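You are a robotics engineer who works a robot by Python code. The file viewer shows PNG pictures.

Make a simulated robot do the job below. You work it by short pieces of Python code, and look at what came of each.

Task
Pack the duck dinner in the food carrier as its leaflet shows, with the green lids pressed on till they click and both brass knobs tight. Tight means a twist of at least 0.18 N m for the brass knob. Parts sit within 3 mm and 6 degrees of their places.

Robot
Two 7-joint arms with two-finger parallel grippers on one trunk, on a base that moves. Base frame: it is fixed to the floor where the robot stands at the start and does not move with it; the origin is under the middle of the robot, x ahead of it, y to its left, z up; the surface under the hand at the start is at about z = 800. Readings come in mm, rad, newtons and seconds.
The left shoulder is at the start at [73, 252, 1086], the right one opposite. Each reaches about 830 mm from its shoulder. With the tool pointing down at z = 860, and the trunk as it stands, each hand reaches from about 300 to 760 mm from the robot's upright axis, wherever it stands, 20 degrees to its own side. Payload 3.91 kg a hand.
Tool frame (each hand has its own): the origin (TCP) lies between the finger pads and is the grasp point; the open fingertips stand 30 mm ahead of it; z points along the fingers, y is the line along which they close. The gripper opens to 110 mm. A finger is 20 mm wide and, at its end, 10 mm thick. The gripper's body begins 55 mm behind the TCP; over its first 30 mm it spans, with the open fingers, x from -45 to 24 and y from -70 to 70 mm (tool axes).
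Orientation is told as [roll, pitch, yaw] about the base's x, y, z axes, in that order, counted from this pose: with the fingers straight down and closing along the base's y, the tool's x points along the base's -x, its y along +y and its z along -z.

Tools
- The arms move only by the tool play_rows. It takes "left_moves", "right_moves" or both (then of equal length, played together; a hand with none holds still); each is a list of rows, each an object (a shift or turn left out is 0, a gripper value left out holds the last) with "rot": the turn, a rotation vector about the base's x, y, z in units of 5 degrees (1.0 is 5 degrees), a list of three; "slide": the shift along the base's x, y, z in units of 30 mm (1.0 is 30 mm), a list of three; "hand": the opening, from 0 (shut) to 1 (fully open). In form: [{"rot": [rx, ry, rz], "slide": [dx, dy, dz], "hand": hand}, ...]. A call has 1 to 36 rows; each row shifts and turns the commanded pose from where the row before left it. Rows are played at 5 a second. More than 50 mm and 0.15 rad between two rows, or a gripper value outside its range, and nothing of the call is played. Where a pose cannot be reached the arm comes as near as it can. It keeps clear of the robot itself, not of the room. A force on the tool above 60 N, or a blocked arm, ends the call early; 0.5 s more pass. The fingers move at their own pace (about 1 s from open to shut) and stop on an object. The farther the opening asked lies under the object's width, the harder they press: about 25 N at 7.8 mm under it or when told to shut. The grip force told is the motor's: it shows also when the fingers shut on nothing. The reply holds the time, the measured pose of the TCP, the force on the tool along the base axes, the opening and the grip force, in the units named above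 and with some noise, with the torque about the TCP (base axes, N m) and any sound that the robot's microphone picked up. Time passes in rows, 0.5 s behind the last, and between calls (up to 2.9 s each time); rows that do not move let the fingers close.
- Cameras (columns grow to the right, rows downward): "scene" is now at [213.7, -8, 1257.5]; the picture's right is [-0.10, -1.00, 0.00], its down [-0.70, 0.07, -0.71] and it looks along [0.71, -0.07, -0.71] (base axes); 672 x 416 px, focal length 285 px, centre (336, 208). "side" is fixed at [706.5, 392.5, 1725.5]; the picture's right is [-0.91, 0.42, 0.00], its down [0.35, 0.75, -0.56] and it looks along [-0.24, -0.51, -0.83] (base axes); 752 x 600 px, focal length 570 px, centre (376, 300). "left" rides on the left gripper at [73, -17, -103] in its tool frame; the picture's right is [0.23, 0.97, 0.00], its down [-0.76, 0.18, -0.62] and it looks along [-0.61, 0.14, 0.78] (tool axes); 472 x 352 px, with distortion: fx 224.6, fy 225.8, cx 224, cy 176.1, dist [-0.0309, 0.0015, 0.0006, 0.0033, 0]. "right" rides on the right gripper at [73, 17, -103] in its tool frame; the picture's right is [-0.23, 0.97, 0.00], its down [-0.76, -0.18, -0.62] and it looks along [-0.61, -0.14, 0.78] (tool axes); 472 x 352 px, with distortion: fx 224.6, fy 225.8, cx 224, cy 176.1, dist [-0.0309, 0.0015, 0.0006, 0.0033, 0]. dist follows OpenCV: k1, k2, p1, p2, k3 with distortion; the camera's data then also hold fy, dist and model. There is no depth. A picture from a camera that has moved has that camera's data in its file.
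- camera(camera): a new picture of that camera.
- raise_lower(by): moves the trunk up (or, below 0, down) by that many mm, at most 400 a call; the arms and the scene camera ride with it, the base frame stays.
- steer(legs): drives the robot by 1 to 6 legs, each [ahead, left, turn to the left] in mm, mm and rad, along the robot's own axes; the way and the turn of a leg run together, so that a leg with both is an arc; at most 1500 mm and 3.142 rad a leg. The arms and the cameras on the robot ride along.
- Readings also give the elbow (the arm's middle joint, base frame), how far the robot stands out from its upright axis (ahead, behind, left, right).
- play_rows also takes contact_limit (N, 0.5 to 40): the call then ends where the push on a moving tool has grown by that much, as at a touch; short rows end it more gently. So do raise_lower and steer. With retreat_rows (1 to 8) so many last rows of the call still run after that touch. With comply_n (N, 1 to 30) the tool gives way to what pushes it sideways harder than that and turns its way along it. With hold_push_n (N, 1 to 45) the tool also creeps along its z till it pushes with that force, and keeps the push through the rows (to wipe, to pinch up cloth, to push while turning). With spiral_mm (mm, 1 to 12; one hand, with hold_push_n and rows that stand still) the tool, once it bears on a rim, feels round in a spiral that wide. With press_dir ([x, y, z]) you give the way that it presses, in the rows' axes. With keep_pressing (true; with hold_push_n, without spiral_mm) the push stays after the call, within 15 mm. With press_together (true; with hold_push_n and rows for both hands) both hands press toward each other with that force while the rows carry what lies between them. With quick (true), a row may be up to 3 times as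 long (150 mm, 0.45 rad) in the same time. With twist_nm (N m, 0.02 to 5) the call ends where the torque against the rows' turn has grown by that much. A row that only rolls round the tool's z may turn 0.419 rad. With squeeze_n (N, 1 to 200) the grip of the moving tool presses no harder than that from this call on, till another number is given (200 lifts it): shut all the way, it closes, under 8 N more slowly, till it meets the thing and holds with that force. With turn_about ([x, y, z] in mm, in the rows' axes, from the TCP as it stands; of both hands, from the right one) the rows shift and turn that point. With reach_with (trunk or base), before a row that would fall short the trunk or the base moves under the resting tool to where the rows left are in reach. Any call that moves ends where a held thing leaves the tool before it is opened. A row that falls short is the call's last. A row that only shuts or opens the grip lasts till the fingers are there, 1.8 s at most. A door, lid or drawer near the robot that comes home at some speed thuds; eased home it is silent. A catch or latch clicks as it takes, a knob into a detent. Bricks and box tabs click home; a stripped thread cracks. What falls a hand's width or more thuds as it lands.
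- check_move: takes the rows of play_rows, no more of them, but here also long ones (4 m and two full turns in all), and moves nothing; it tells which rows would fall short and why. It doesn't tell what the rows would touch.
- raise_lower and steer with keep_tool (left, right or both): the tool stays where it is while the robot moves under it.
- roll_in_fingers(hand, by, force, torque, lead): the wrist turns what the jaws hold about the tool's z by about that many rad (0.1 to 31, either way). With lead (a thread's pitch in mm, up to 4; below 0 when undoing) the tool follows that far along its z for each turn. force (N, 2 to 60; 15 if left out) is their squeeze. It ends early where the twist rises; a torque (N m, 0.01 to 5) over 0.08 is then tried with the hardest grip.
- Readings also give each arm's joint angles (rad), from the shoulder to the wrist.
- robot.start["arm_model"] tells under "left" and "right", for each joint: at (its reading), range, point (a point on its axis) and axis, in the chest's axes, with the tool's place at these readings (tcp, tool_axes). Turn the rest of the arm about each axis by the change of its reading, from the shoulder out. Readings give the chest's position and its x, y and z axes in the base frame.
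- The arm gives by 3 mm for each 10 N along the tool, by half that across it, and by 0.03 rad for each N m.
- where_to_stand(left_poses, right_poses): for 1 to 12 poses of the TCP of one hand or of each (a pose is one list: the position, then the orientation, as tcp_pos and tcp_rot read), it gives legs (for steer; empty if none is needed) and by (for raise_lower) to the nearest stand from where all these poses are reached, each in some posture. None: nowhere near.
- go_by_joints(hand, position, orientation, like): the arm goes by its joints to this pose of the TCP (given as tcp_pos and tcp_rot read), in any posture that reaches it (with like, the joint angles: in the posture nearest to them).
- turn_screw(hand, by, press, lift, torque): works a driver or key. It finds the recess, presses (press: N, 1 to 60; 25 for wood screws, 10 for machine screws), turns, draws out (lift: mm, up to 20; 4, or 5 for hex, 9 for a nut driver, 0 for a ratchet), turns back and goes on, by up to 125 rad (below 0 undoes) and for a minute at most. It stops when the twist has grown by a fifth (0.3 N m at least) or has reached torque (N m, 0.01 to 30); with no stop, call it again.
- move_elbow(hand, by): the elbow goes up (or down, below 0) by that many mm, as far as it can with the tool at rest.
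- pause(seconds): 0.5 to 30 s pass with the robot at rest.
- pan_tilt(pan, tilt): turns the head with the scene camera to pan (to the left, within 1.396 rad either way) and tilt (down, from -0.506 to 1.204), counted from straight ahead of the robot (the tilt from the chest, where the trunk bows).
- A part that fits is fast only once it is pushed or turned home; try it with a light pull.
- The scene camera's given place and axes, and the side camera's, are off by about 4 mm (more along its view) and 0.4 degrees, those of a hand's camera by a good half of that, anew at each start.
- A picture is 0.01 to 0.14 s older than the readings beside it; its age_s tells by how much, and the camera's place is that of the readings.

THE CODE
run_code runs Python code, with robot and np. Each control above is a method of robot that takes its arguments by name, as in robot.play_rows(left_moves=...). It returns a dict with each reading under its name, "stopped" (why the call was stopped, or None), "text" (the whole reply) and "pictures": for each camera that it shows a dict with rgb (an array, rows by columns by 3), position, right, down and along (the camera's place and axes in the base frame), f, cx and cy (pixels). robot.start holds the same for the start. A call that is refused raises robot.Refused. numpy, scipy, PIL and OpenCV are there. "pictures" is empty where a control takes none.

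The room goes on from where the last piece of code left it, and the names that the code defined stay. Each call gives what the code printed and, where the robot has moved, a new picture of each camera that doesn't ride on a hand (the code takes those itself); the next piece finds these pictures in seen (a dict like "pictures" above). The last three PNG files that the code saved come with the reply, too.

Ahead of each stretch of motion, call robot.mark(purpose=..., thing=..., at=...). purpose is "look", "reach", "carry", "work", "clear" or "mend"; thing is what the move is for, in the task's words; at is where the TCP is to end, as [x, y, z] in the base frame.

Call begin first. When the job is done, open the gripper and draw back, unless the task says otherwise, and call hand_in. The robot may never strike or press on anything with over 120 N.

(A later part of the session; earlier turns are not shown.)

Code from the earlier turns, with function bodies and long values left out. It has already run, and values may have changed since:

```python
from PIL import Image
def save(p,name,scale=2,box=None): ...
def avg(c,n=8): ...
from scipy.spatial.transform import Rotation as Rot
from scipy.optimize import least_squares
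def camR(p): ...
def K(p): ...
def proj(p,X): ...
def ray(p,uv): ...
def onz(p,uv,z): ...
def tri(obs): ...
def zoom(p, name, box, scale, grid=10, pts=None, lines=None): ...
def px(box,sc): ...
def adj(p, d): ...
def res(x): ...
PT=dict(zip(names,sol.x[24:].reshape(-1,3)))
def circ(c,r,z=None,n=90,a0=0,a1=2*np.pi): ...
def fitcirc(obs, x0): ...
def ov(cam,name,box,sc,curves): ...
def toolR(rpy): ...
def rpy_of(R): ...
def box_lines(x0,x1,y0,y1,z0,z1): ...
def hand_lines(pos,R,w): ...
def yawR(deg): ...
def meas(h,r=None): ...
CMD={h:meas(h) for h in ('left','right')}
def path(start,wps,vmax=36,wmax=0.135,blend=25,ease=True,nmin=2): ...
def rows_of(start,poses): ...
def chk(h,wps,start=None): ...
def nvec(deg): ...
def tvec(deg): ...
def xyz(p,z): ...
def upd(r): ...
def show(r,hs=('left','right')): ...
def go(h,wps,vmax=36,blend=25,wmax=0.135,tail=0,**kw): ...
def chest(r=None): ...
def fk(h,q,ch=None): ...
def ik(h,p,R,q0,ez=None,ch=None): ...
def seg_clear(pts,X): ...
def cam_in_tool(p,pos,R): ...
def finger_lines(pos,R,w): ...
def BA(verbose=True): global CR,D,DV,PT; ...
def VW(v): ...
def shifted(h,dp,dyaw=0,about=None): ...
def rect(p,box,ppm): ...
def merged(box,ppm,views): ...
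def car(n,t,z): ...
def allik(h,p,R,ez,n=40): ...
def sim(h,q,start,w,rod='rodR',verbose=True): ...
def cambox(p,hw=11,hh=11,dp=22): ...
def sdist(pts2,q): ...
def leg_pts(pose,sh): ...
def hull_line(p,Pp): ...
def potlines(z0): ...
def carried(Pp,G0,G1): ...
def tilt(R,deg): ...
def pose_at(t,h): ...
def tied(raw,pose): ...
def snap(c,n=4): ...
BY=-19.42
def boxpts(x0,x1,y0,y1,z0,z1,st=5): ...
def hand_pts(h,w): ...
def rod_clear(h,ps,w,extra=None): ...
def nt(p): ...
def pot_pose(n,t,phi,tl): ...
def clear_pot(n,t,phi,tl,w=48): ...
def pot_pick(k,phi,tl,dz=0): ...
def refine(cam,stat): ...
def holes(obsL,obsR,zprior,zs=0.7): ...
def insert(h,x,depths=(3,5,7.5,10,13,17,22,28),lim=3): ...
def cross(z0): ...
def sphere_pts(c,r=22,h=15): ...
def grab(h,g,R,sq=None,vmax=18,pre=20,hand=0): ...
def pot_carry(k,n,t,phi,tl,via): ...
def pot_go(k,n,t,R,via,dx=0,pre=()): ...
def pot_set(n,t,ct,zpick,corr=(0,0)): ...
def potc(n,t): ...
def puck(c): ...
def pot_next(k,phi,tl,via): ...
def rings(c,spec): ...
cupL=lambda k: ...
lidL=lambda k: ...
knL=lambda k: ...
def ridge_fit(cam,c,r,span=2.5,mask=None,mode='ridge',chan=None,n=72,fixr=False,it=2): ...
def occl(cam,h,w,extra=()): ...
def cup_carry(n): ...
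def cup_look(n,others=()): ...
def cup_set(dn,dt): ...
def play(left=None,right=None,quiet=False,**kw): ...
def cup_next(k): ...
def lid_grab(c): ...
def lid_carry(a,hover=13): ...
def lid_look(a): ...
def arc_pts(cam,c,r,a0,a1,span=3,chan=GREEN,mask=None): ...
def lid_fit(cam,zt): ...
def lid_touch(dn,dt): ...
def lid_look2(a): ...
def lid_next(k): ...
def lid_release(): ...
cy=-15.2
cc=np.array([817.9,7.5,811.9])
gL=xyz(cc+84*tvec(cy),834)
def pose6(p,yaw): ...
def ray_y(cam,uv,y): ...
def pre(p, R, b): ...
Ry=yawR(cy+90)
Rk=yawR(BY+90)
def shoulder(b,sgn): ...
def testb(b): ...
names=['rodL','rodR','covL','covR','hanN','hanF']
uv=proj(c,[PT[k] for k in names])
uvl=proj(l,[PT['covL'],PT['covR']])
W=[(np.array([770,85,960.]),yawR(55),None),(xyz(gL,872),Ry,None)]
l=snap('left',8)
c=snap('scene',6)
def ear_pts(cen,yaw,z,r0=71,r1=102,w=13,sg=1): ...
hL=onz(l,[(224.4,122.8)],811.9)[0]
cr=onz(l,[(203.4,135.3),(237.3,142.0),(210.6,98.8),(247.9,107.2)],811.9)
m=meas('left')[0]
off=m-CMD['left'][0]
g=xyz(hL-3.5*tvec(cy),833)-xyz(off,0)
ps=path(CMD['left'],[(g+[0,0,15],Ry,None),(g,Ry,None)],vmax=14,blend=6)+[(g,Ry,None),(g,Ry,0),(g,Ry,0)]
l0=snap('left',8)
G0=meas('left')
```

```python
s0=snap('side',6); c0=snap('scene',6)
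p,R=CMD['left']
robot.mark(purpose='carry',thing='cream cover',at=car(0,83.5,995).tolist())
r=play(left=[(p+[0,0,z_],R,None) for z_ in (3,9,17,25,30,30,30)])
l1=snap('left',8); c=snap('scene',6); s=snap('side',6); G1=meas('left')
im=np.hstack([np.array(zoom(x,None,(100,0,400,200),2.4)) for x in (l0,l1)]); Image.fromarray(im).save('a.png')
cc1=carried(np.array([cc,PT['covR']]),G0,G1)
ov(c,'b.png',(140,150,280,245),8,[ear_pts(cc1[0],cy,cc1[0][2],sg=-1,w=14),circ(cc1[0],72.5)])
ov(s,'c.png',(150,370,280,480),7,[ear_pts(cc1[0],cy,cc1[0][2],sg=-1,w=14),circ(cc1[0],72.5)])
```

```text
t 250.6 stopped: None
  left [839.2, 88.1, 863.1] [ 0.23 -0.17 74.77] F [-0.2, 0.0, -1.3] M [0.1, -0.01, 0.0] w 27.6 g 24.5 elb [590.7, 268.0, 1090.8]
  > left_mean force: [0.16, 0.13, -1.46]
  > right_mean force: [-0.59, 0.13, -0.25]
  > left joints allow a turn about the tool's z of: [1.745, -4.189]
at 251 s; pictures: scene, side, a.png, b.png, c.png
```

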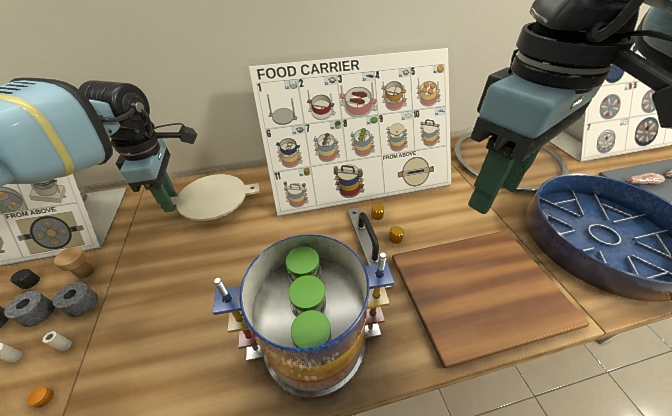

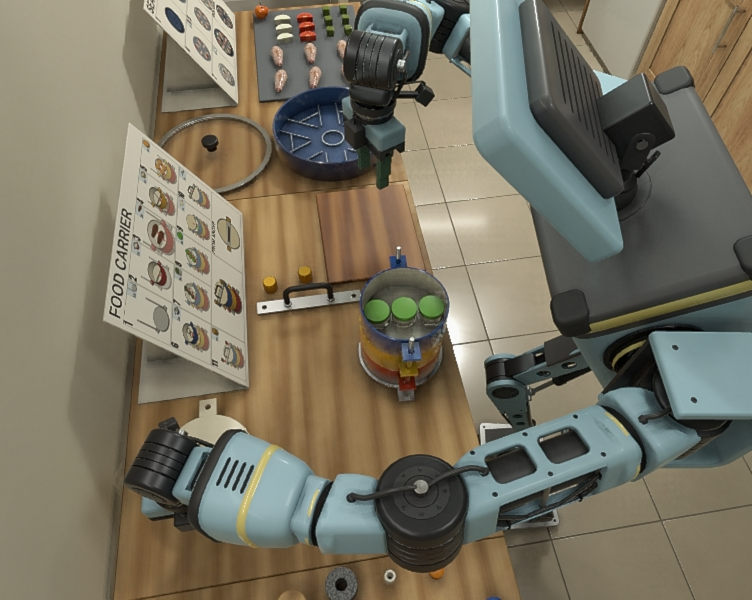

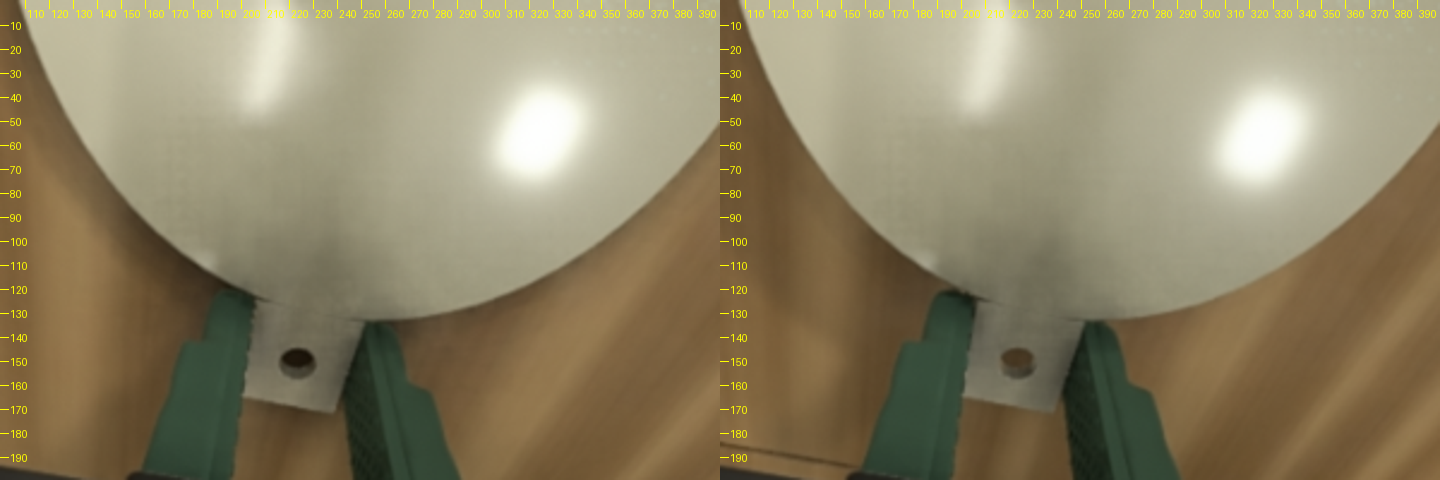

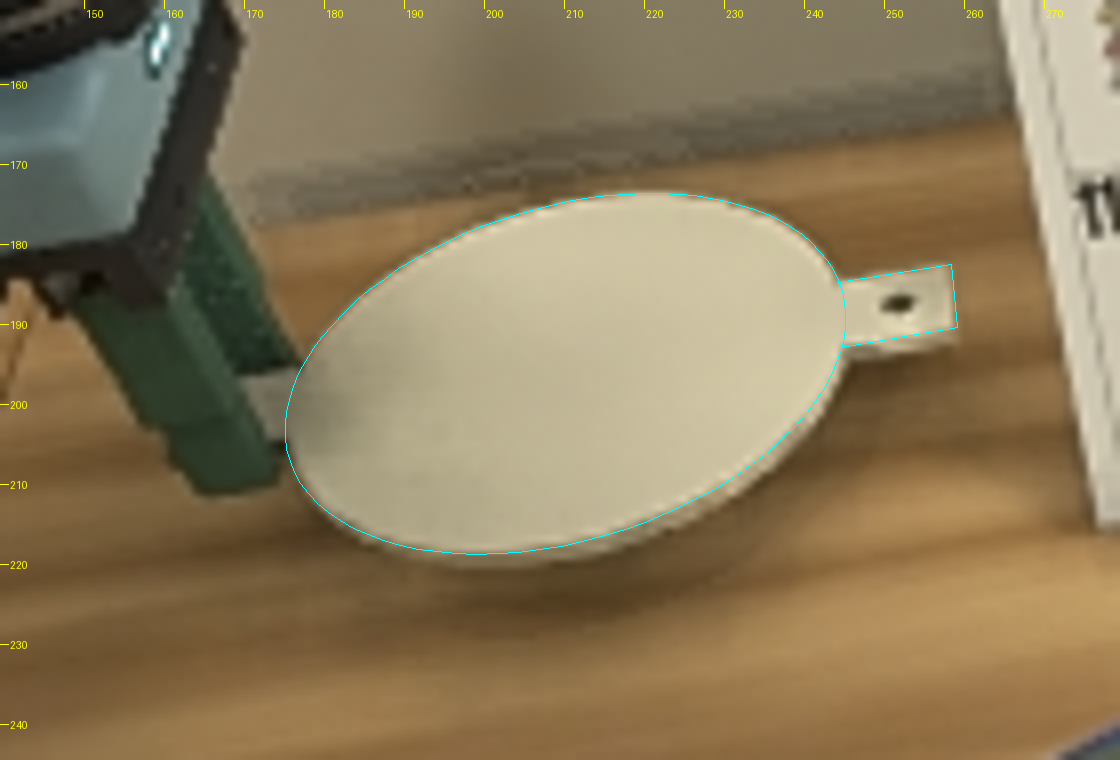

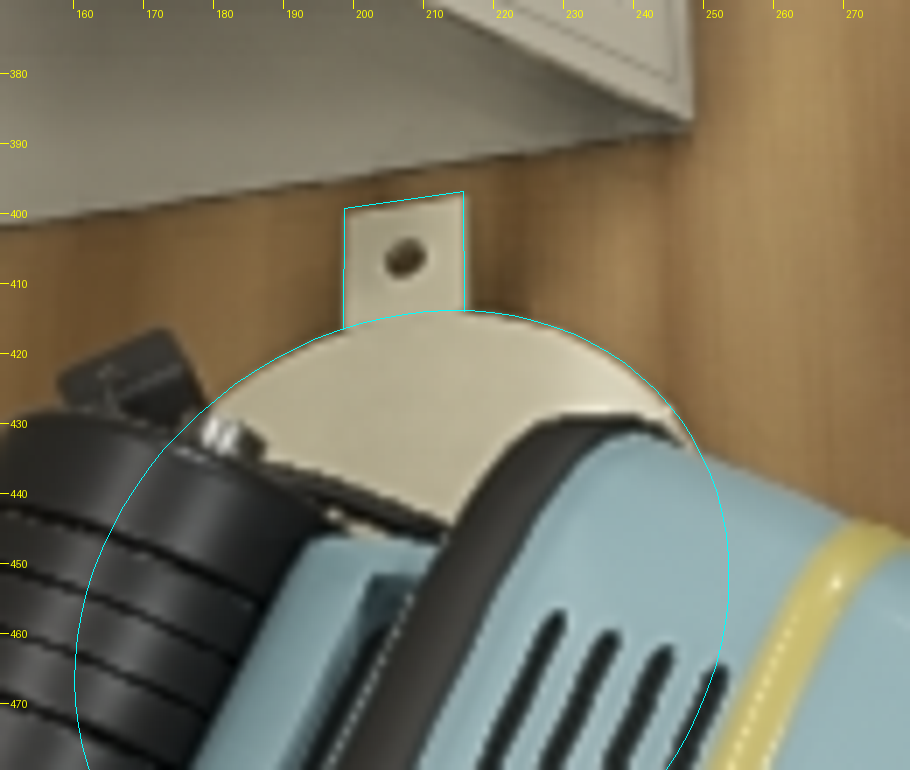

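```python
p,R=CMD['left']
hv=car(0,83.6,1034)
W=[(xyz(p-110*nvec(cy),1000),yawR(73.5),None),(car(70,83.6,1052),Rk,None),(car(0,83.6,1048),Rk,None),(hv,Rk,None)]
print(chk('left',W))
robot.mark(purpose='carry',thing='cream cover',at=car(0,83.6,995).tolist())
r=go('left',W,vmax=30,blend=45,tail=2)
l2=snap('left',8); c=snap('scene',8); s=snap('side',6); rr=snap('right',8)
zoom(c,'a.png',(170,190,420,350),5,pts=proj(c,[PT['rodL'],PT['rodR'],xyz(PT['rodL'],1013),xyz(PT['rodR'],1013)]))
uv=proj(rr,[PT['rodR'],xyz(PT['rodR'],1013)]); print(uv)
zoom(rr,'b.png',(0,0,472,352),2.4,grid=20,pts=uv)
zoom(l2,'c.png',(100,0,340,220),4.5,pts=proj(l2,[PT['rodL'],xyz(PT['rodL'],1013)]))
```

```text
every row is in reach
t 254.9 stopped: None
  left [476.4, 24.1, 1034.5] [-0.06 -0.23 70.7 ] F [0.4, -0.1, -1.0] M [0.11, -0.06, -0.02] w 27.6 g 24.9 elb [557.2, 319.8, 1230.5]
  > left_mean force: [0.23, -0.45, -0.97]
  > right_mean force: [0.01, -0.59, -0.02]
  > left joints allow a turn about the tool's z of: [3.142, -3.142]
[[391.2  123.18]
 [402.55 131.97]]
at 255 s; pictures: scene, side, a.png, b.png, c.png
```

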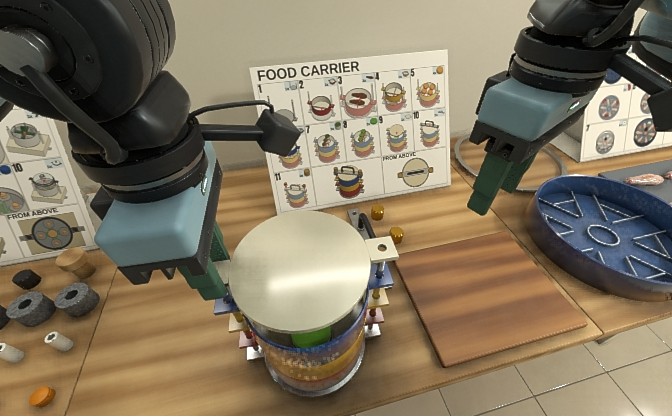

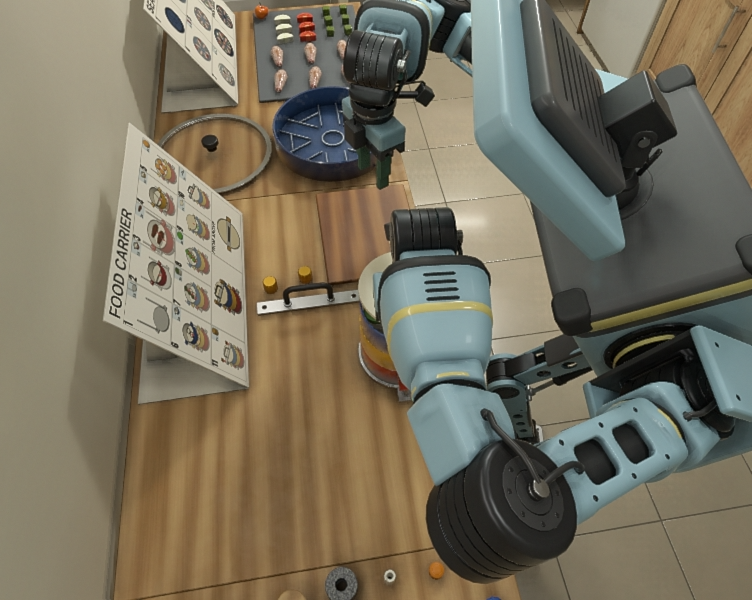

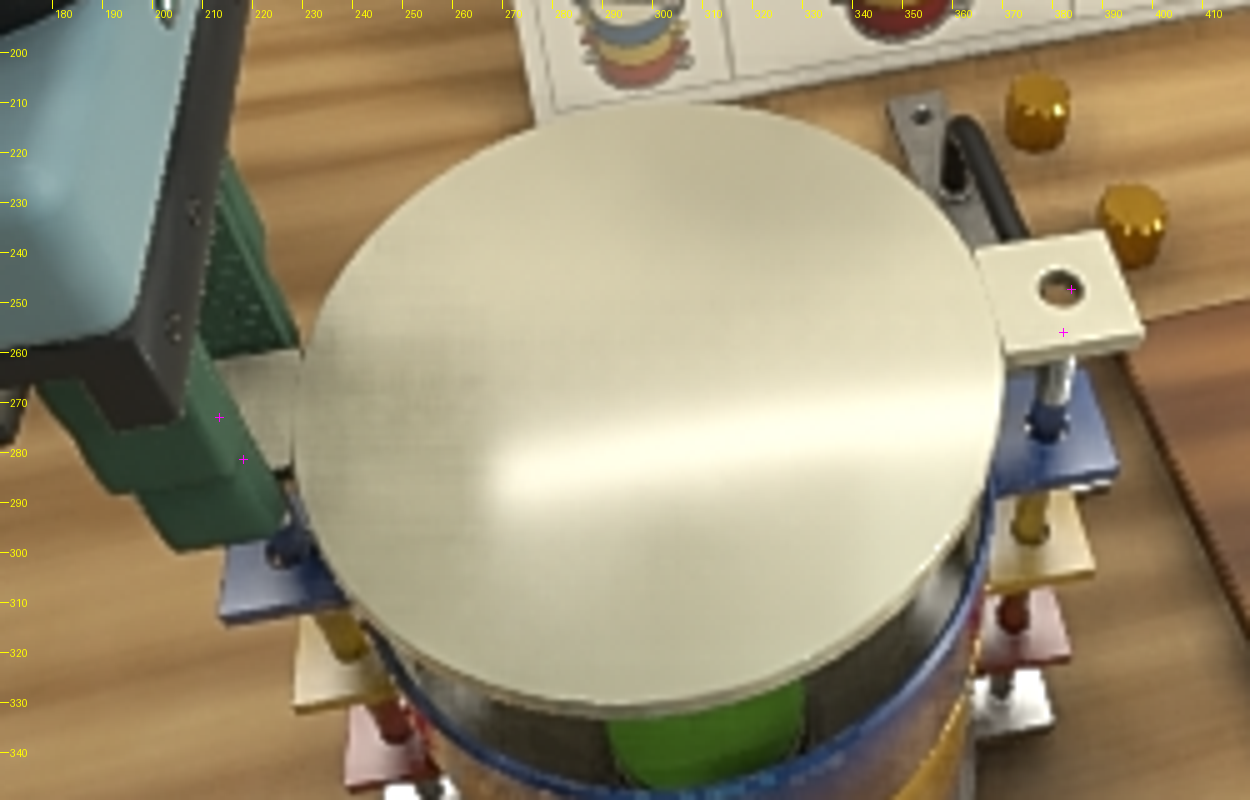

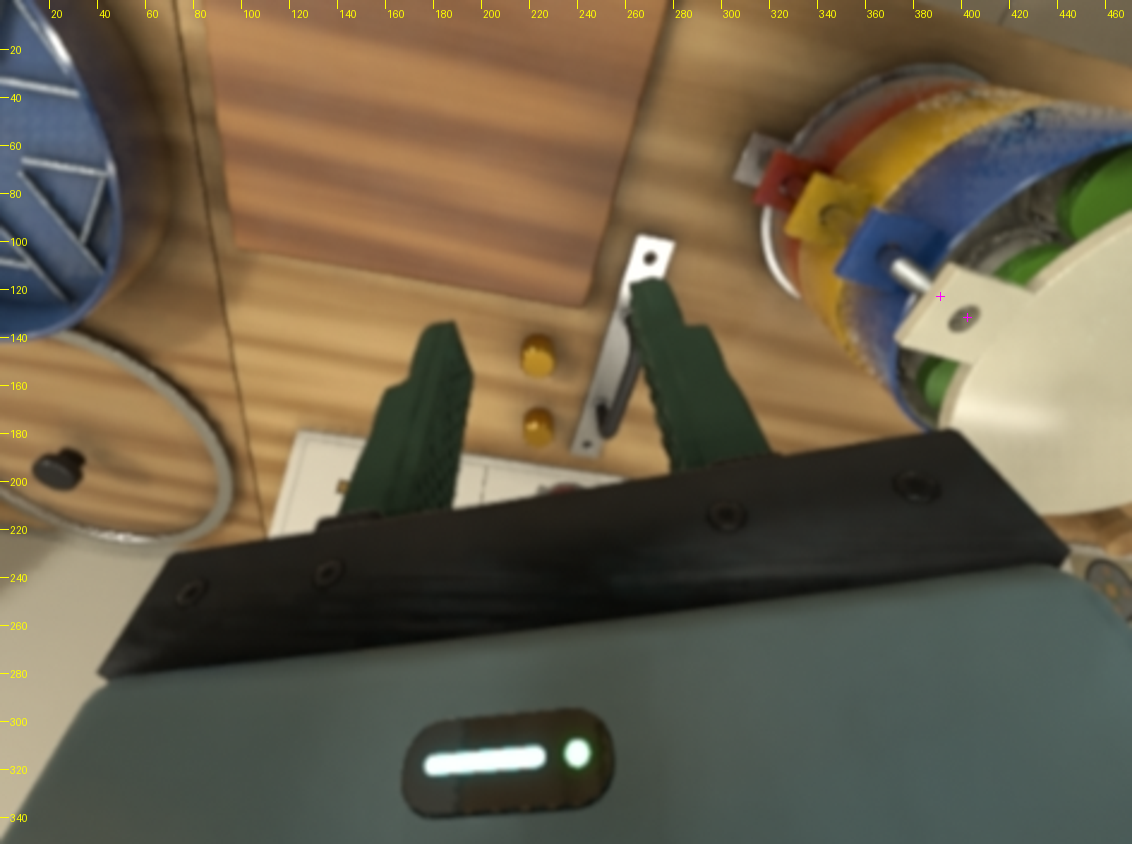

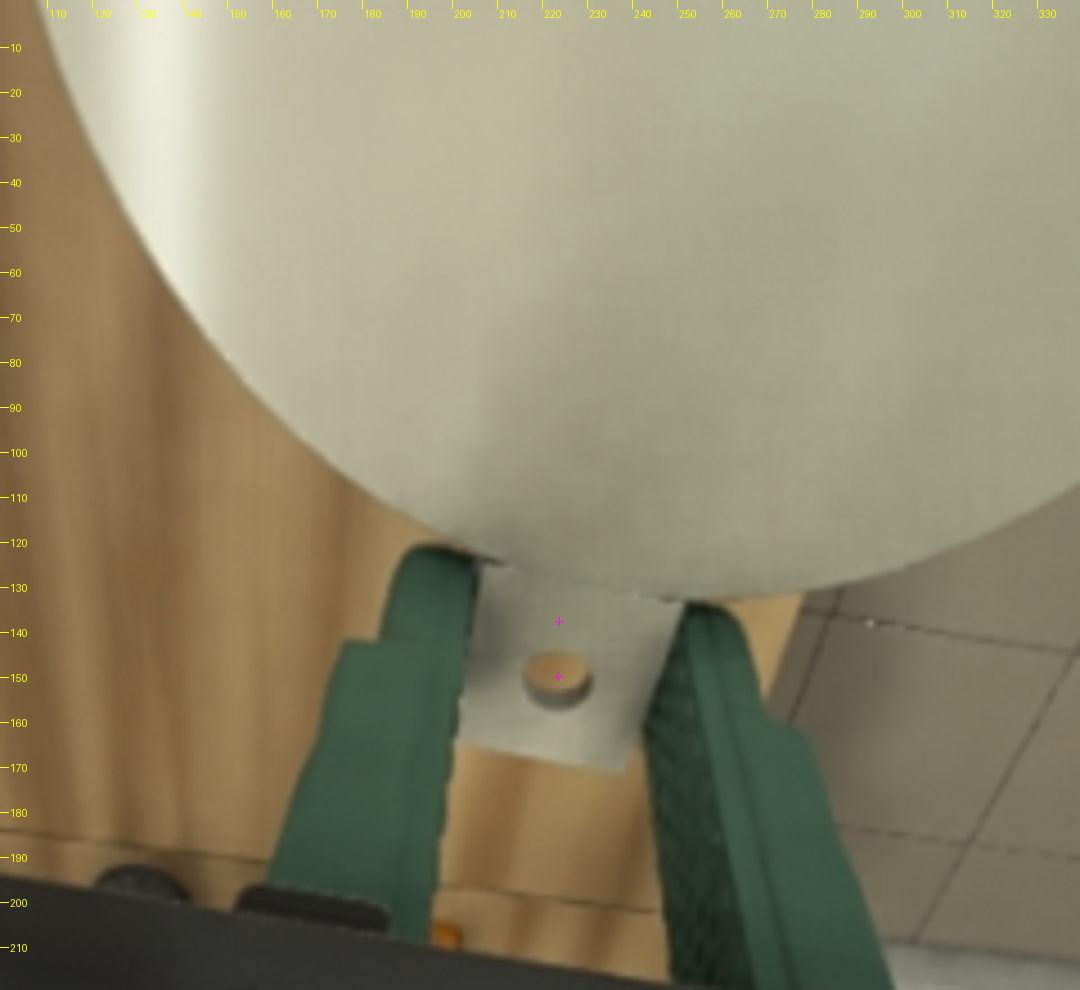

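```python
import cv2
def shift_between(a,b,box):
    A=cv2.cvtColor(a['rgb'],cv2.COLOR_RGB2GRAY).astype(np.float32)[box[1]:box[3],box[0]:box[2]]; B=cv2.cvtColor(b['rgb'],cv2.COLOR_RGB2GRAY).astype(np.float32)[box[1]:box[3],box[0]:box[2]]
    w=np.eye(2,3,dtype=np.float32); _,w=cv2.findTransformECC(A,B,w,cv2.MOTION_TRANSLATION,(3,100,1e-6),None,1); return w[:,2]
for bx in [(366,270,400,340),(205,303,250,360),(330,70,440,190),(540,190,660,290),(270,360,360,400)]:
    print(bx,shift_between(c0,c,bx))
print(c0['position'],c['position'])
t1=[zoom(c0,None,(205,268,235,308),16,grid=5,pts=proj(c0,[PT['rodL']])),zoom(c0,None,(367,243,397,283),16,grid=5,pts=proj(c0,[PT['rodR']]))]
Image.fromarray(np.hstack([np.array(x) for x in t1])).save('a.png')
zoom(c,'b.png',(358,228,406,284),16,grid=5)
zoom(rr,'c.png',(345,85,435,160),11,grid=5,pts=proj(rr,[PT['rodR'],xyz(PT['rodR'],962.5)]))
print(proj(c0,[PT['rodL'],PT['rodR']]))
```

```text
(366, 270, 400, 340) [-0.18  0.45]
(205, 303, 250, 360) [0.6  0.28]
(330, 70, 440, 190) [-0.25  1.09]
(540, 190, 660, 290) [-1.35  0.6 ]
(270, 360, 360, 400) [ 0.09 -0.17]
[ 282.65   -5.1  1252.09] [ 281.85   -4.7  1254.99]
[[217.06 280.71]
 [382.64 255.07]]
at 255 s; pictures: a.png, b.png, c.png
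```

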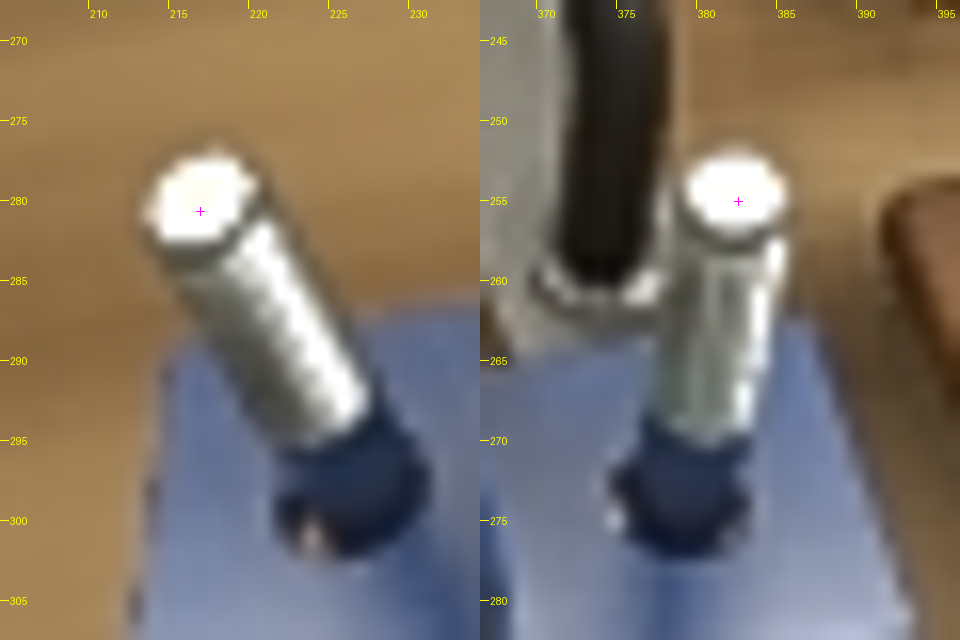

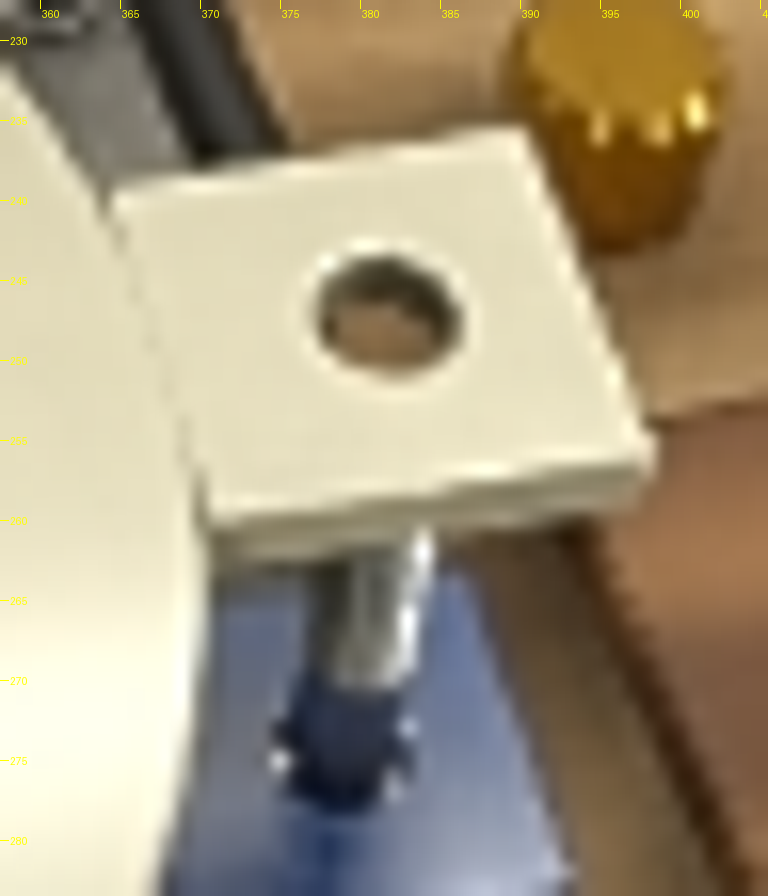

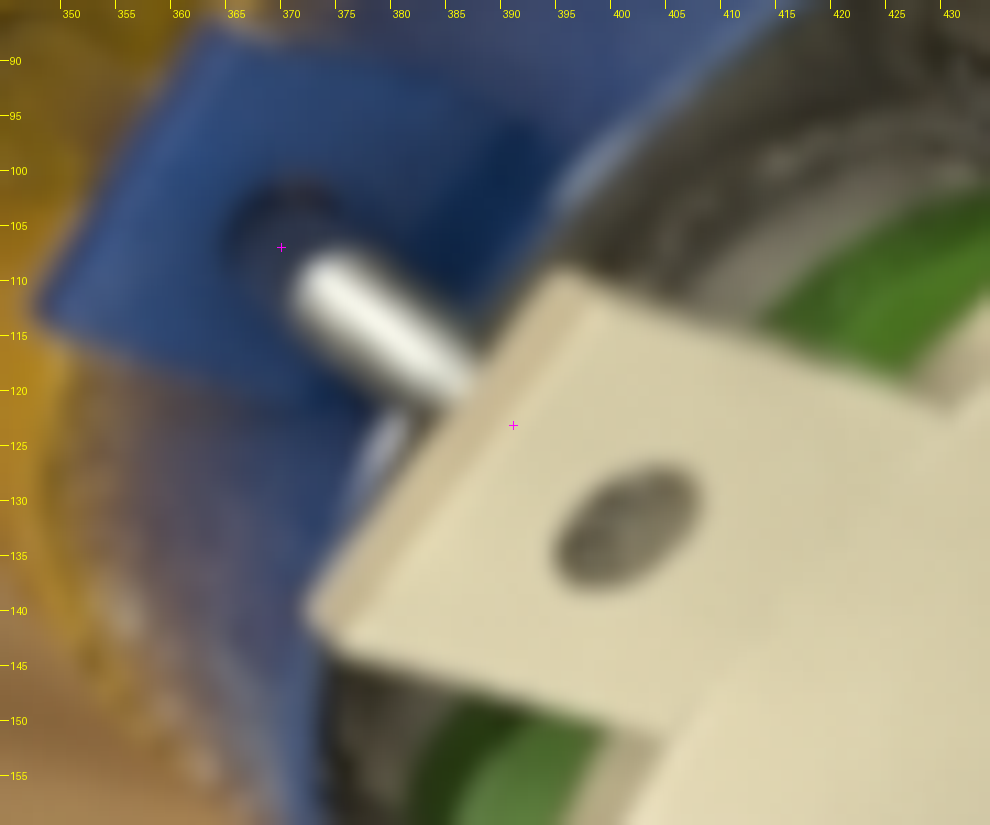

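```python
from scipy.ndimage import map_coordinates, gaussian_filter
c0r=refine(c0,{'rodL':(217.0,280.0),'rodR':(382.4,254.3)})
def retie(ref,refr,cur,patches):
    X=[];U=[]
    for bx,z in patches:
        u=np.array([(bx[0]+bx[2])/2,(bx[1]+bx[3])/2]); X.append(onz(refr,[u],z)[0]); U.append(u+shift_between(ref,cur,bx))
    X=np.array(X);U=np.array(U)
    def f(d): return np.r_[((proj(adj(cur,d),X)-U)/0.1).ravel(),d/np.array([1.5,1.5,1.5,.003,.003,.003])]
    s_=least_squares(f,np.zeros(6)); print('retie',s_.x[:3],np.degrees(s_.x[3:]),np.round(s_.fun[:-6]*0.1,2)); return adj(cur,s_.x)
PATCH=[((368,268,396,292),962.5),((210,303,238,318),962.5),((228,322,250,352),890),((395,120,445,190),880),((560,200,650,280),830),((275,380,350,400),810),((430,330,470,375),808),((5,280,100,350),815),((280,345,340,355),966)]
cr_=retie(c0,c0r,c,PATCH)
def edge_pts(cam,X,Cn,half=3.0):
    im=cam['rgb'].astype(float); uv=proj(cam,X); uc=proj(cam,Cn); out=[]
    for a,b_ in zip(uv,uc):
        d=(a-b_)/np.linalg.norm(a-b_); ss=np.arange(-half,half+.01,0.1); P=a+ss[:,None]*d
        v=np.stack([map_coordinates(im[...,k],[P[:,1],P[:,0]],order=3) for k in range(3)],1)
        gq=np.linalg.norm(np.gradient(v,axis=0),axis=1); i=gq.argmax(); out.append((P[i],gq[i]*10))
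    return np.array([o[0] for o in out]),np.array([o[1] for o in out])
x0=np.array([0,1.2,1013,0,0,0,72.6])
def cov_frame(x):
    Rm=Rot.from_euler('ZXY',[BY+x[3],np.degrees(x[4]/87),x[5]],degrees=True).as_matrix(); return car(x[0],x[1],x[2]),Rm
ang=np.radians(np.r_[np.arange(-65,70,5),np.arange(110,125,4),np.arange(232,255,4)])
C_,Rm=cov_frame(x0); ring=lambda r_,a: np.c_[r_*np.cos(a),r_*np.sin(a),0*a]
far=np.radians(np.arange(-70,75,5))
ep,eg=edge_pts(cr_,C_+ring(72.6,far)@Rm.T,C_+ring(60,far)@Rm.T)
rrs=np.array([370.2,106.7])-proj(rr,[xyz(PT['rodR'],962.5)])[0]; print('rr shift',rrs)
obs=[((0,-87,0),(381.7,247.3)),((14,-102,0),(390.3,235.4)),((-14,-102,0),(398.2,255.9)),((14,-71.3,0),(364.5,239.5)),((-14,-71.3,0),(370.6,259.7))]
def res(x,use_rr=True):
    C_,Rm=cov_frame(x); o=np.array(cr_['position']); r_=[]
    for u in ep:
        d=onz(cr_,[u],0)[0]-o; k=((C_-o)@Rm[:,2])/(d@Rm[:,2]); r_.append((np.linalg.norm(o+k*d-C_)-x[6])/0.5)
    for i,(X,u) in enumerate(obs): r_+=list((proj(cr_,[C_+Rm@np.array(X)])[0]-u)/(0.2 if i==0 else 0.6))
    r_+=list((proj(rr,[C_+Rm@np.array([0,-87,0])])[0]+rrs-[401.5,132.5])/0.6)
    r_+=[(x[2]+x[4]-1013.0)/0.7,x[4]/0.7,x[5]/0.3,(x[6]-72.6)/0.5]
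    return r_
so=least_squares(res,x0,loss='soft_l1'); print(so.x,np.round(so.fun,1))
C_,Rm=cov_frame(so.x); print('holes',nt(C_+Rm@[0,87,0]),nt(C_+Rm@[0,-87,0]))
print('from hand', nt(onz(l2,[(223.4,150.8)],1013.2)[0]))
zoom(cr_,'a.png',(200,195,410,345),6,pts=ep,lines=[proj(cr_,C_+ring(so.x[6],np.radians(np.arange(0,361,3)))@Rm.T),proj(cr_,C_+np.array([[14,71.3,0],[14,102,0],[-14,102,0],[-14,71.3,0]])@Rm.T),proj(cr_,C_+np.array([[14,-71.3,0],[14,-102,0],[-14,-102,0],[-14,-71.3,0]])@Rm.T)])
```

```text
refine [ 0.15  0.58 -0.23] [-0.03  0.01  0.01] [-0.  -0.   0.   0.1]
Traceback (most recent call last):
  File "code91", line 11, in <module>
    cr_=retie(c0,c0r,c,PATCH)
  File "code91", line 6, in retie
    u=np.array([(bx[0]+bx[2])/2,(bx[1]+bx[3])/2]); X.append(onz(refr,[u],z)[0]); U.append(u+shift_between(ref,cur,bx))
                                                                                            ~~~~~~~~~~~~~^^^^^^^^^^^^
  File "code90", line 4, in shift_between
    w=np.eye(2,3,dtype=np.float32); _,w=cv2.findTransformECC(A,B,w,cv2.MOTION_TRANSLATION,(3,100,1e-6),None,1); return w[:,2]
                                        ~~~~~~~~~~~~~~~~~~~~^^^^^^^^^^^^^^^^^^^^^^^^^^^^^^^^^^^^^^^^^^^^^^^^^^
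cv2.error: OpenCV(4.12.0) /io/opencv/modules/video/src/ecc.cpp:589: error: (-7:Iterations do not converge) The algorithm stopped before its convergence. The correlation is going to be minimized. Images may be uncorrelated or non-overlapped in function 'findTransformECC'
at 255 s; pictures: none, as the robot has not moved
```

```python
def retie(ref,refr,cur,patches):
    X=[];U=[]
    for bx,z in patches:
        try: sh=shift_between(ref,cur,bx)
        except Exception: print('skip',bx); continue
        u=np.array([(bx[0]+bx[2])/2,(bx[1]+bx[3])/2]); X.append(onz(refr,[u],z)[0]); U.append(u+sh)
    X=np.array(X);U=np.array(U)
    def f(d): return np.r_[((proj(adj(cur,d),X)-U)/0.1).ravel(),d/np.array([1.5,1.5,1.5,.003,.003,.003])]
    s_=least_squares(f,np.zeros(6),loss='soft_l1'); print('retie',s_.x[:3],np.degrees(s_.x[3:]),np.round(s_.fun[:-6]*0.1,2)); return adj(cur,s_.x)
cr_=retie(c0,c0r,c,PATCH)
def edge_pts(cam,X,Cn,half=3.0):
    im=cam['rgb'].astype(float); uv=proj(cam,X); uc=proj(cam,Cn); out=[]
    for a,b_ in zip(uv,uc):
        d=(a-b_)/np.linalg.norm(a-b_); ss=np.arange(-half,half+.01,0.1); P=a+ss[:,None]*d
        v=np.stack([map_coordinates(im[...,k],[P[:,1],P[:,0]],order=3) for k in range(3)],1)
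        gq=np.linalg.norm(np.gradient(v,axis=0),axis=1); i=gq.argmax(); out.append((P[i],gq[i]*10))
    return np.array([o[0] for o in out]),np.array([o[1] for o in out])
x0=np.array([0,1.2,1013,0,0,0,72.6])
def cov_frame(x):
    Rm=Rot.from_euler('ZXY',[BY+x[3],np.degrees(x[4]/87),x[5]],degrees=True).as_matrix(); return car(x[0],x[1],x[2]),Rm
C_,Rm=cov_frame(x0); ring=lambda r_,a: np.c_[r_*np.cos(a),r_*np.sin(a),0*a]
far=np.radians(np.arange(-70,75,5))
ep,eg=edge_pts(cr_,C_+ring(72.6,far)@Rm.T,C_+ring(60,far)@Rm.T)
rrs=np.array([370.2,106.7])-proj(rr,[xyz(PT['rodR'],962.5)])[0]; print('rr shift',rrs)
obs=[((0,-87,0),(381.7,247.3)),((14,-102,0),(390.3,235.4)),((-14,-102,0),(398.2,255.9)),((14,-71.3,0),(364.5,239.5)),((-14,-71.3,0),(370.6,259.7))]
def res(x,use_rr=True):
    C_,Rm=cov_frame(x); o=np.array(cr_['position']); r_=[]
    for u in ep:
        d=onz(cr_,[u],0)[0]-o; k=((C_-o)@Rm[:,2])/(d@Rm[:,2]); r_.append((np.linalg.norm(o+k*d-C_)-x[6])/0.5)
    for i,(X,u) in enumerate(obs): r_+=list((proj(cr_,[C_+Rm@np.array(X)])[0]-u)/(0.2 if i==0 else 0.6))
    r_+=list((proj(rr,[C_+Rm@np.array([0,-87,0])])[0]+rrs-[401.5,132.5])/0.6)
    r_+=[(x[2]+x[4]-1013.0)/0.7,x[4]/0.7,x[5]/0.3,(x[6]-72.6)/0.5]
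    return r_
so=least_squares(res,x0,loss='soft_l1'); print(so.x,np.round(so.fun,1))
C_,Rm=cov_frame(so.x); print('holes',nt(C_+Rm@[0,87,0]),nt(C_+Rm@[0,-87,0]))
print('from hand', nt(onz(l2,[(223.4,150.8)],1013.2)[0]))
zoom(cr_,'a.png',(200,195,410,345),6,pts=ep,lines=[proj(cr_,C_+ring(so.x[6],np.radians(np.arange(0,361,3)))@Rm.T),proj(cr_,C_+np.array([[14,71.3,0],[14,102,0],[-14,102,0],[-14,71.3,0]])@Rm.T),proj(cr_,C_+np.array([[14,-71.3,0],[14,-102,0],[-14,-102,0],[-14,-71.3,0]])@Rm.T)])
```

```text
skip (280, 345, 340, 355)
retie [ 0.45  1.33 -0.21] [ 0.05 -0.01  0.03] [-0.25  0.21  0.13 -0.   -0.05 -0.1  -0.02  0.02  0.03 -0.06  0.12 -0.06  0.02  0.08 -0.06 -0.  ]
rr shift [ 0.09 -0.26]
[   1.12    1.3  1011.22   -0.16    0.58   -0.25   71.44] [ 0.3  0.2 -0.4  0.2 -0.2 -0.7 -0.3 -0.2 -0.7 -0.6 -0.8  2.  11.2 11.2 10.7  6.1  6.7 -2.2 -0.5 -0.5 -0.4 -0.6 -0.5 -0.4 -0.5 -0.1 -0.2 -0.   0.3 -0.3 -0.5
  1.4 -0.1  2.1 -0.1 -0.6 -0.7  0.2  0.7 -0.  -1.4 -1.7  0.8 -0.8 -2.3]
holes [   1.4   88.3 1011.8] [   0.9  -85.7 1010.6]
from hand [   0.1   87.7 1013.2]
at 255 s; pictures: a.png
```

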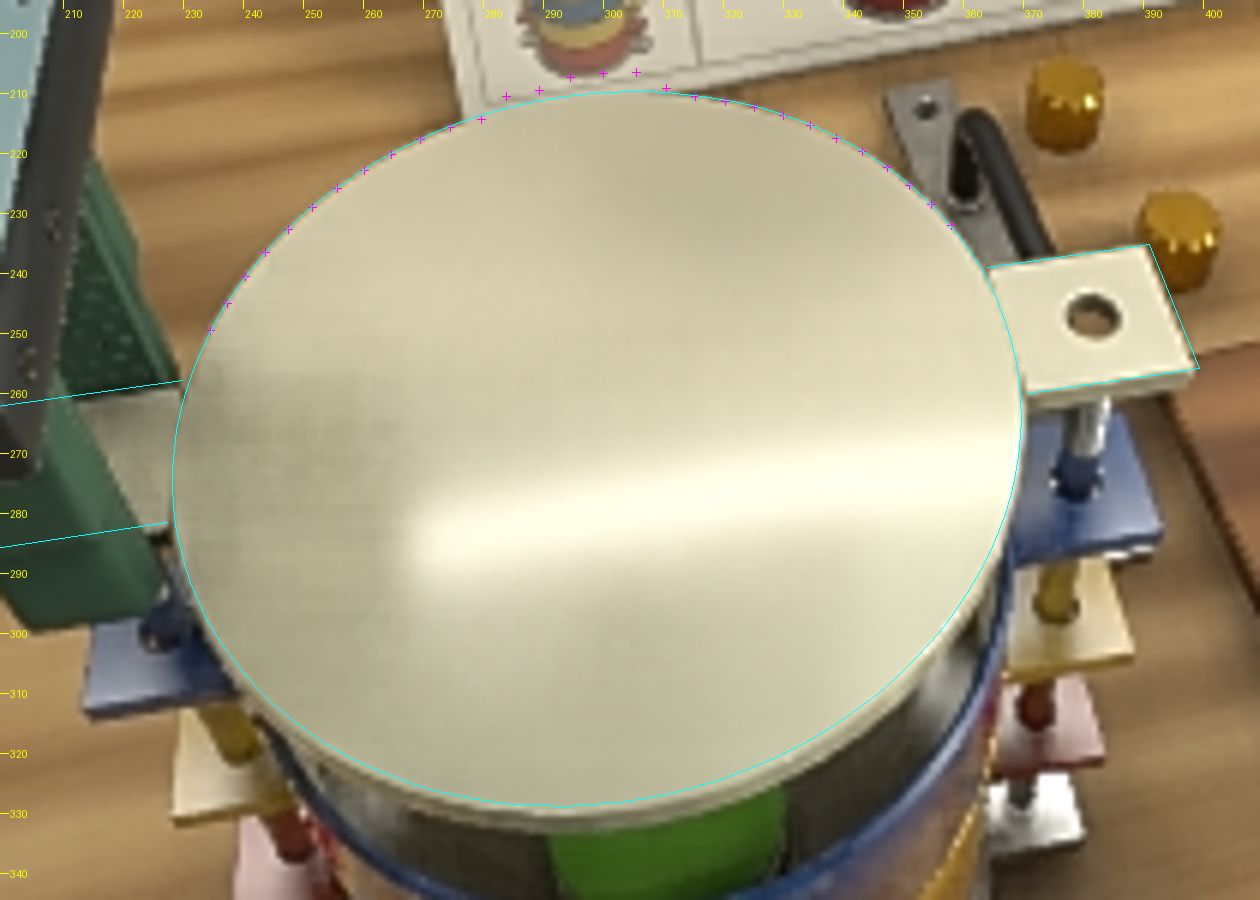

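```python
far=np.radians(np.r_[np.arange(-70,-15,5),np.arange(20,78,5)])
C_,Rm=cov_frame(so.x)
ep,eg=edge_pts(cr_,C_+ring(71.6,far)@Rm.T,C_+ring(60,far)@Rm.T,2)
nr=np.radians(np.arange(115,250,6))
ep2,eg2=edge_pts(cr_,C_+(ring(72,nr)+[0,0,-5])@Rm.T,C_+(ring(60,nr)+[0,0,-5])@Rm.T,1.6)
obs2=obs+[((14,70.6,0),(229.4,259.2)),((-14,70.6,0),(227.6,282.5))]
def res(x):
    C_,Rm=cov_frame(x); o=np.array(cr_['position']); r_=[]
    for E_,dz_ in ((ep,0),(ep2,x[7])):
        Cz=C_-dz_*Rm[:,2]
        for u in E_:
            d=onz(cr_,[u],0)[0]-o; k=((Cz-o)@Rm[:,2])/(d@Rm[:,2]); r_.append((np.linalg.norm(o+k*d-Cz)-x[6])/0.5)
    for i,(X,u) in enumerate(obs2): r_+=list((proj(cr_,[C_+Rm@np.array(X)])[0]-u)/(0.2 if i==0 else 0.4))
    r_+=list((proj(rr,[C_+Rm@np.array([0,-87,0])])[0]+rrs-[401.5,132.5])/0.6)
    r_+=[(x[2]+x[4]-1013.0)/0.7,x[4]/0.7,x[5]/0.3,(x[6]-72)/0.5,(x[7]-5)/0.7]
    return r_
so=least_squares(res,np.r_[so.x[:7],5],loss='soft_l1'); print(so.x,np.round(so.fun,1))
C_,Rm=cov_frame(so.x); print('holes',nt(C_+Rm@[0,87,0]),nt(C_+Rm@[0,-87,0]))
zoom(cr_,'a.png',(200,195,410,345),6,pts=np.vstack([ep,ep2]),lines=[proj(cr_,C_+ring(so.x[6],np.radians(np.arange(0,361,3)))@Rm.T),proj(cr_,C_+np.array([[14,71.3,0],[14,102,0],[-14,102,0],[-14,71.3,0]])@Rm.T),proj(cr_,C_+np.array([[14,-71.3,0],[14,-102,0],[-14,-102,0],[-14,-71.3,0]])@Rm.T)])
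zoom(cr_,'b.png',(200,245,250,310),14,grid=5)
```

```text
[   0.23    1.17 1011.57    0.47    0.97   -0.06   71.74    4.71] [ 0.1  0.3 -0.3  0.6  0.2 -0.3  0.4  0.5  0.2  0.6  0.3  0.1 -0.  -0.1 -0.2 -0.2 -0.3 -0.4 -0.2 -0.3 -0.2  0.2 -0.8  0.6  1.1 -1.1  1.8 -1.7 -2.1 -2.3 -2.7
 -3.1 -2.8 -3.2  1.7  1.7  1.7  1.3  1.3  1.1 -2.7  0.8  0.7  0.2 -0.7 -0.4  0.2 -0.7  1.8 -0.4  3.5 -0.6 -0.9 -0.8  1.1  1.1  2.2 -1.1  1.1  0.1 -0.4 -1.4
 -0.7  1.4 -0.2 -0.5 -0.4]
holes [  -0.5   88.2 1012.5] [   0.9  -85.8 1010.6]
at 255 s; pictures: a.png, b.png
```

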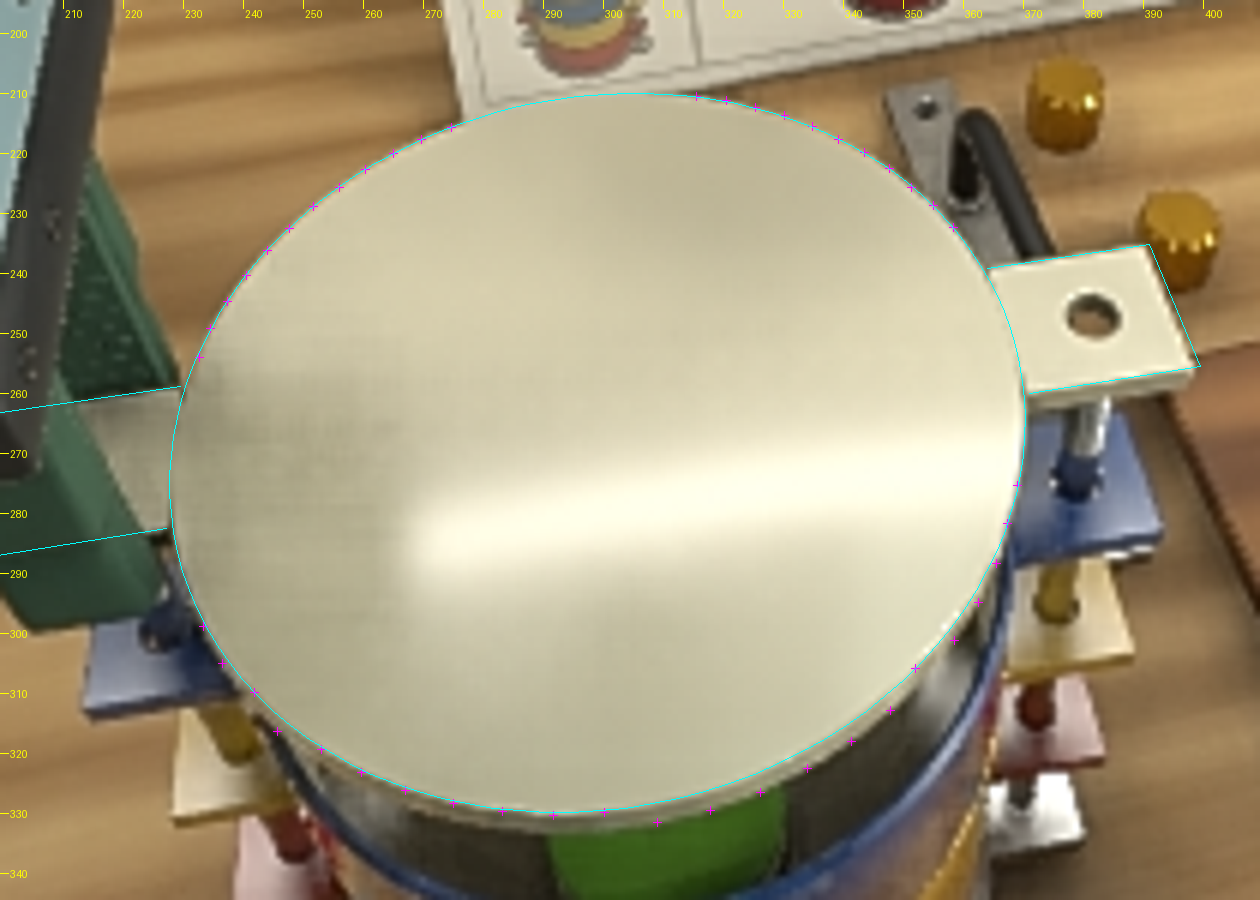

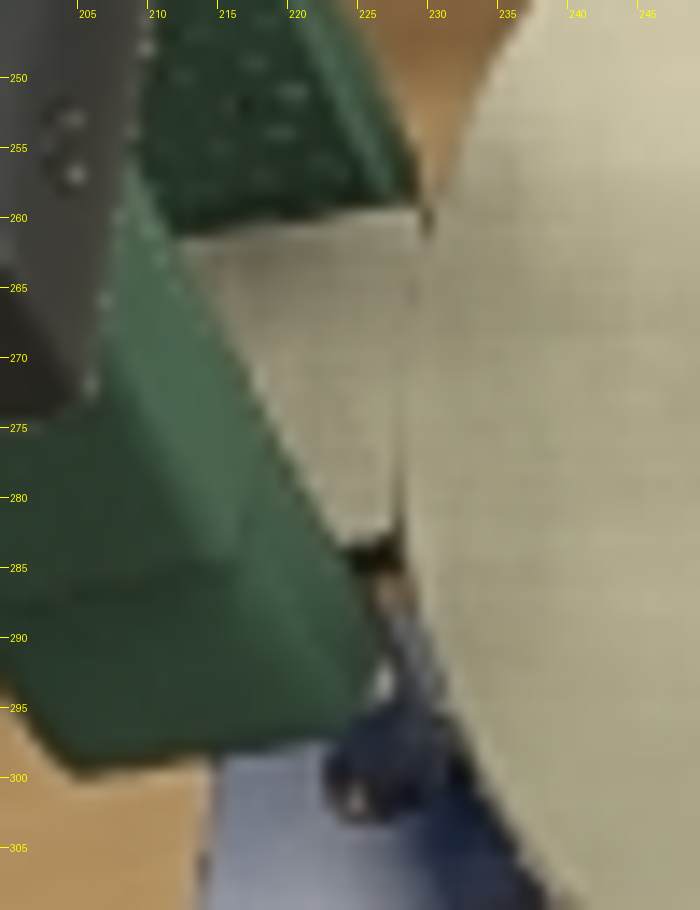

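```python
x=np.array([0.25,1.1,1011.6,0.36,0])
robot.mark(purpose='carry',thing='cream cover',at=car(0,82.5,995).tolist())
r=insert('left',x,depths=(2,4,6,8,10,12.5,15,18,22,26),lim=2)
c=snap('scene',6); l3=snap('left',6)
zoom(c,'a.png',(170,190,420,350),5)
zoom(l3,'b.png',(100,0,340,220),4)
```

```text
t 256.7 stopped: stopped in row 6 (left hand): the force on the tool changed by as much as was asked; the commanded pose now lies on the row's line, as far along as the tool got
  left [475.9, 23.7, 1025.0] [ 0.    0.17 70.19] F [-0.6, -0.1, -1.1] M [0.11, -0.05, 0.0] w 27.6 g 25.1 elb [560.2, 321.4, 1224.8]
  > left joints allow a turn about the tool's z of: [3.142, -3.142]
  > stopped in row 6 (left hand): the force on the tool changed by as much as was asked; the commanded pose now lies on the row's line, as far along as the tool got
at 257 s; pictures: scene, side, a.png, b.png
```

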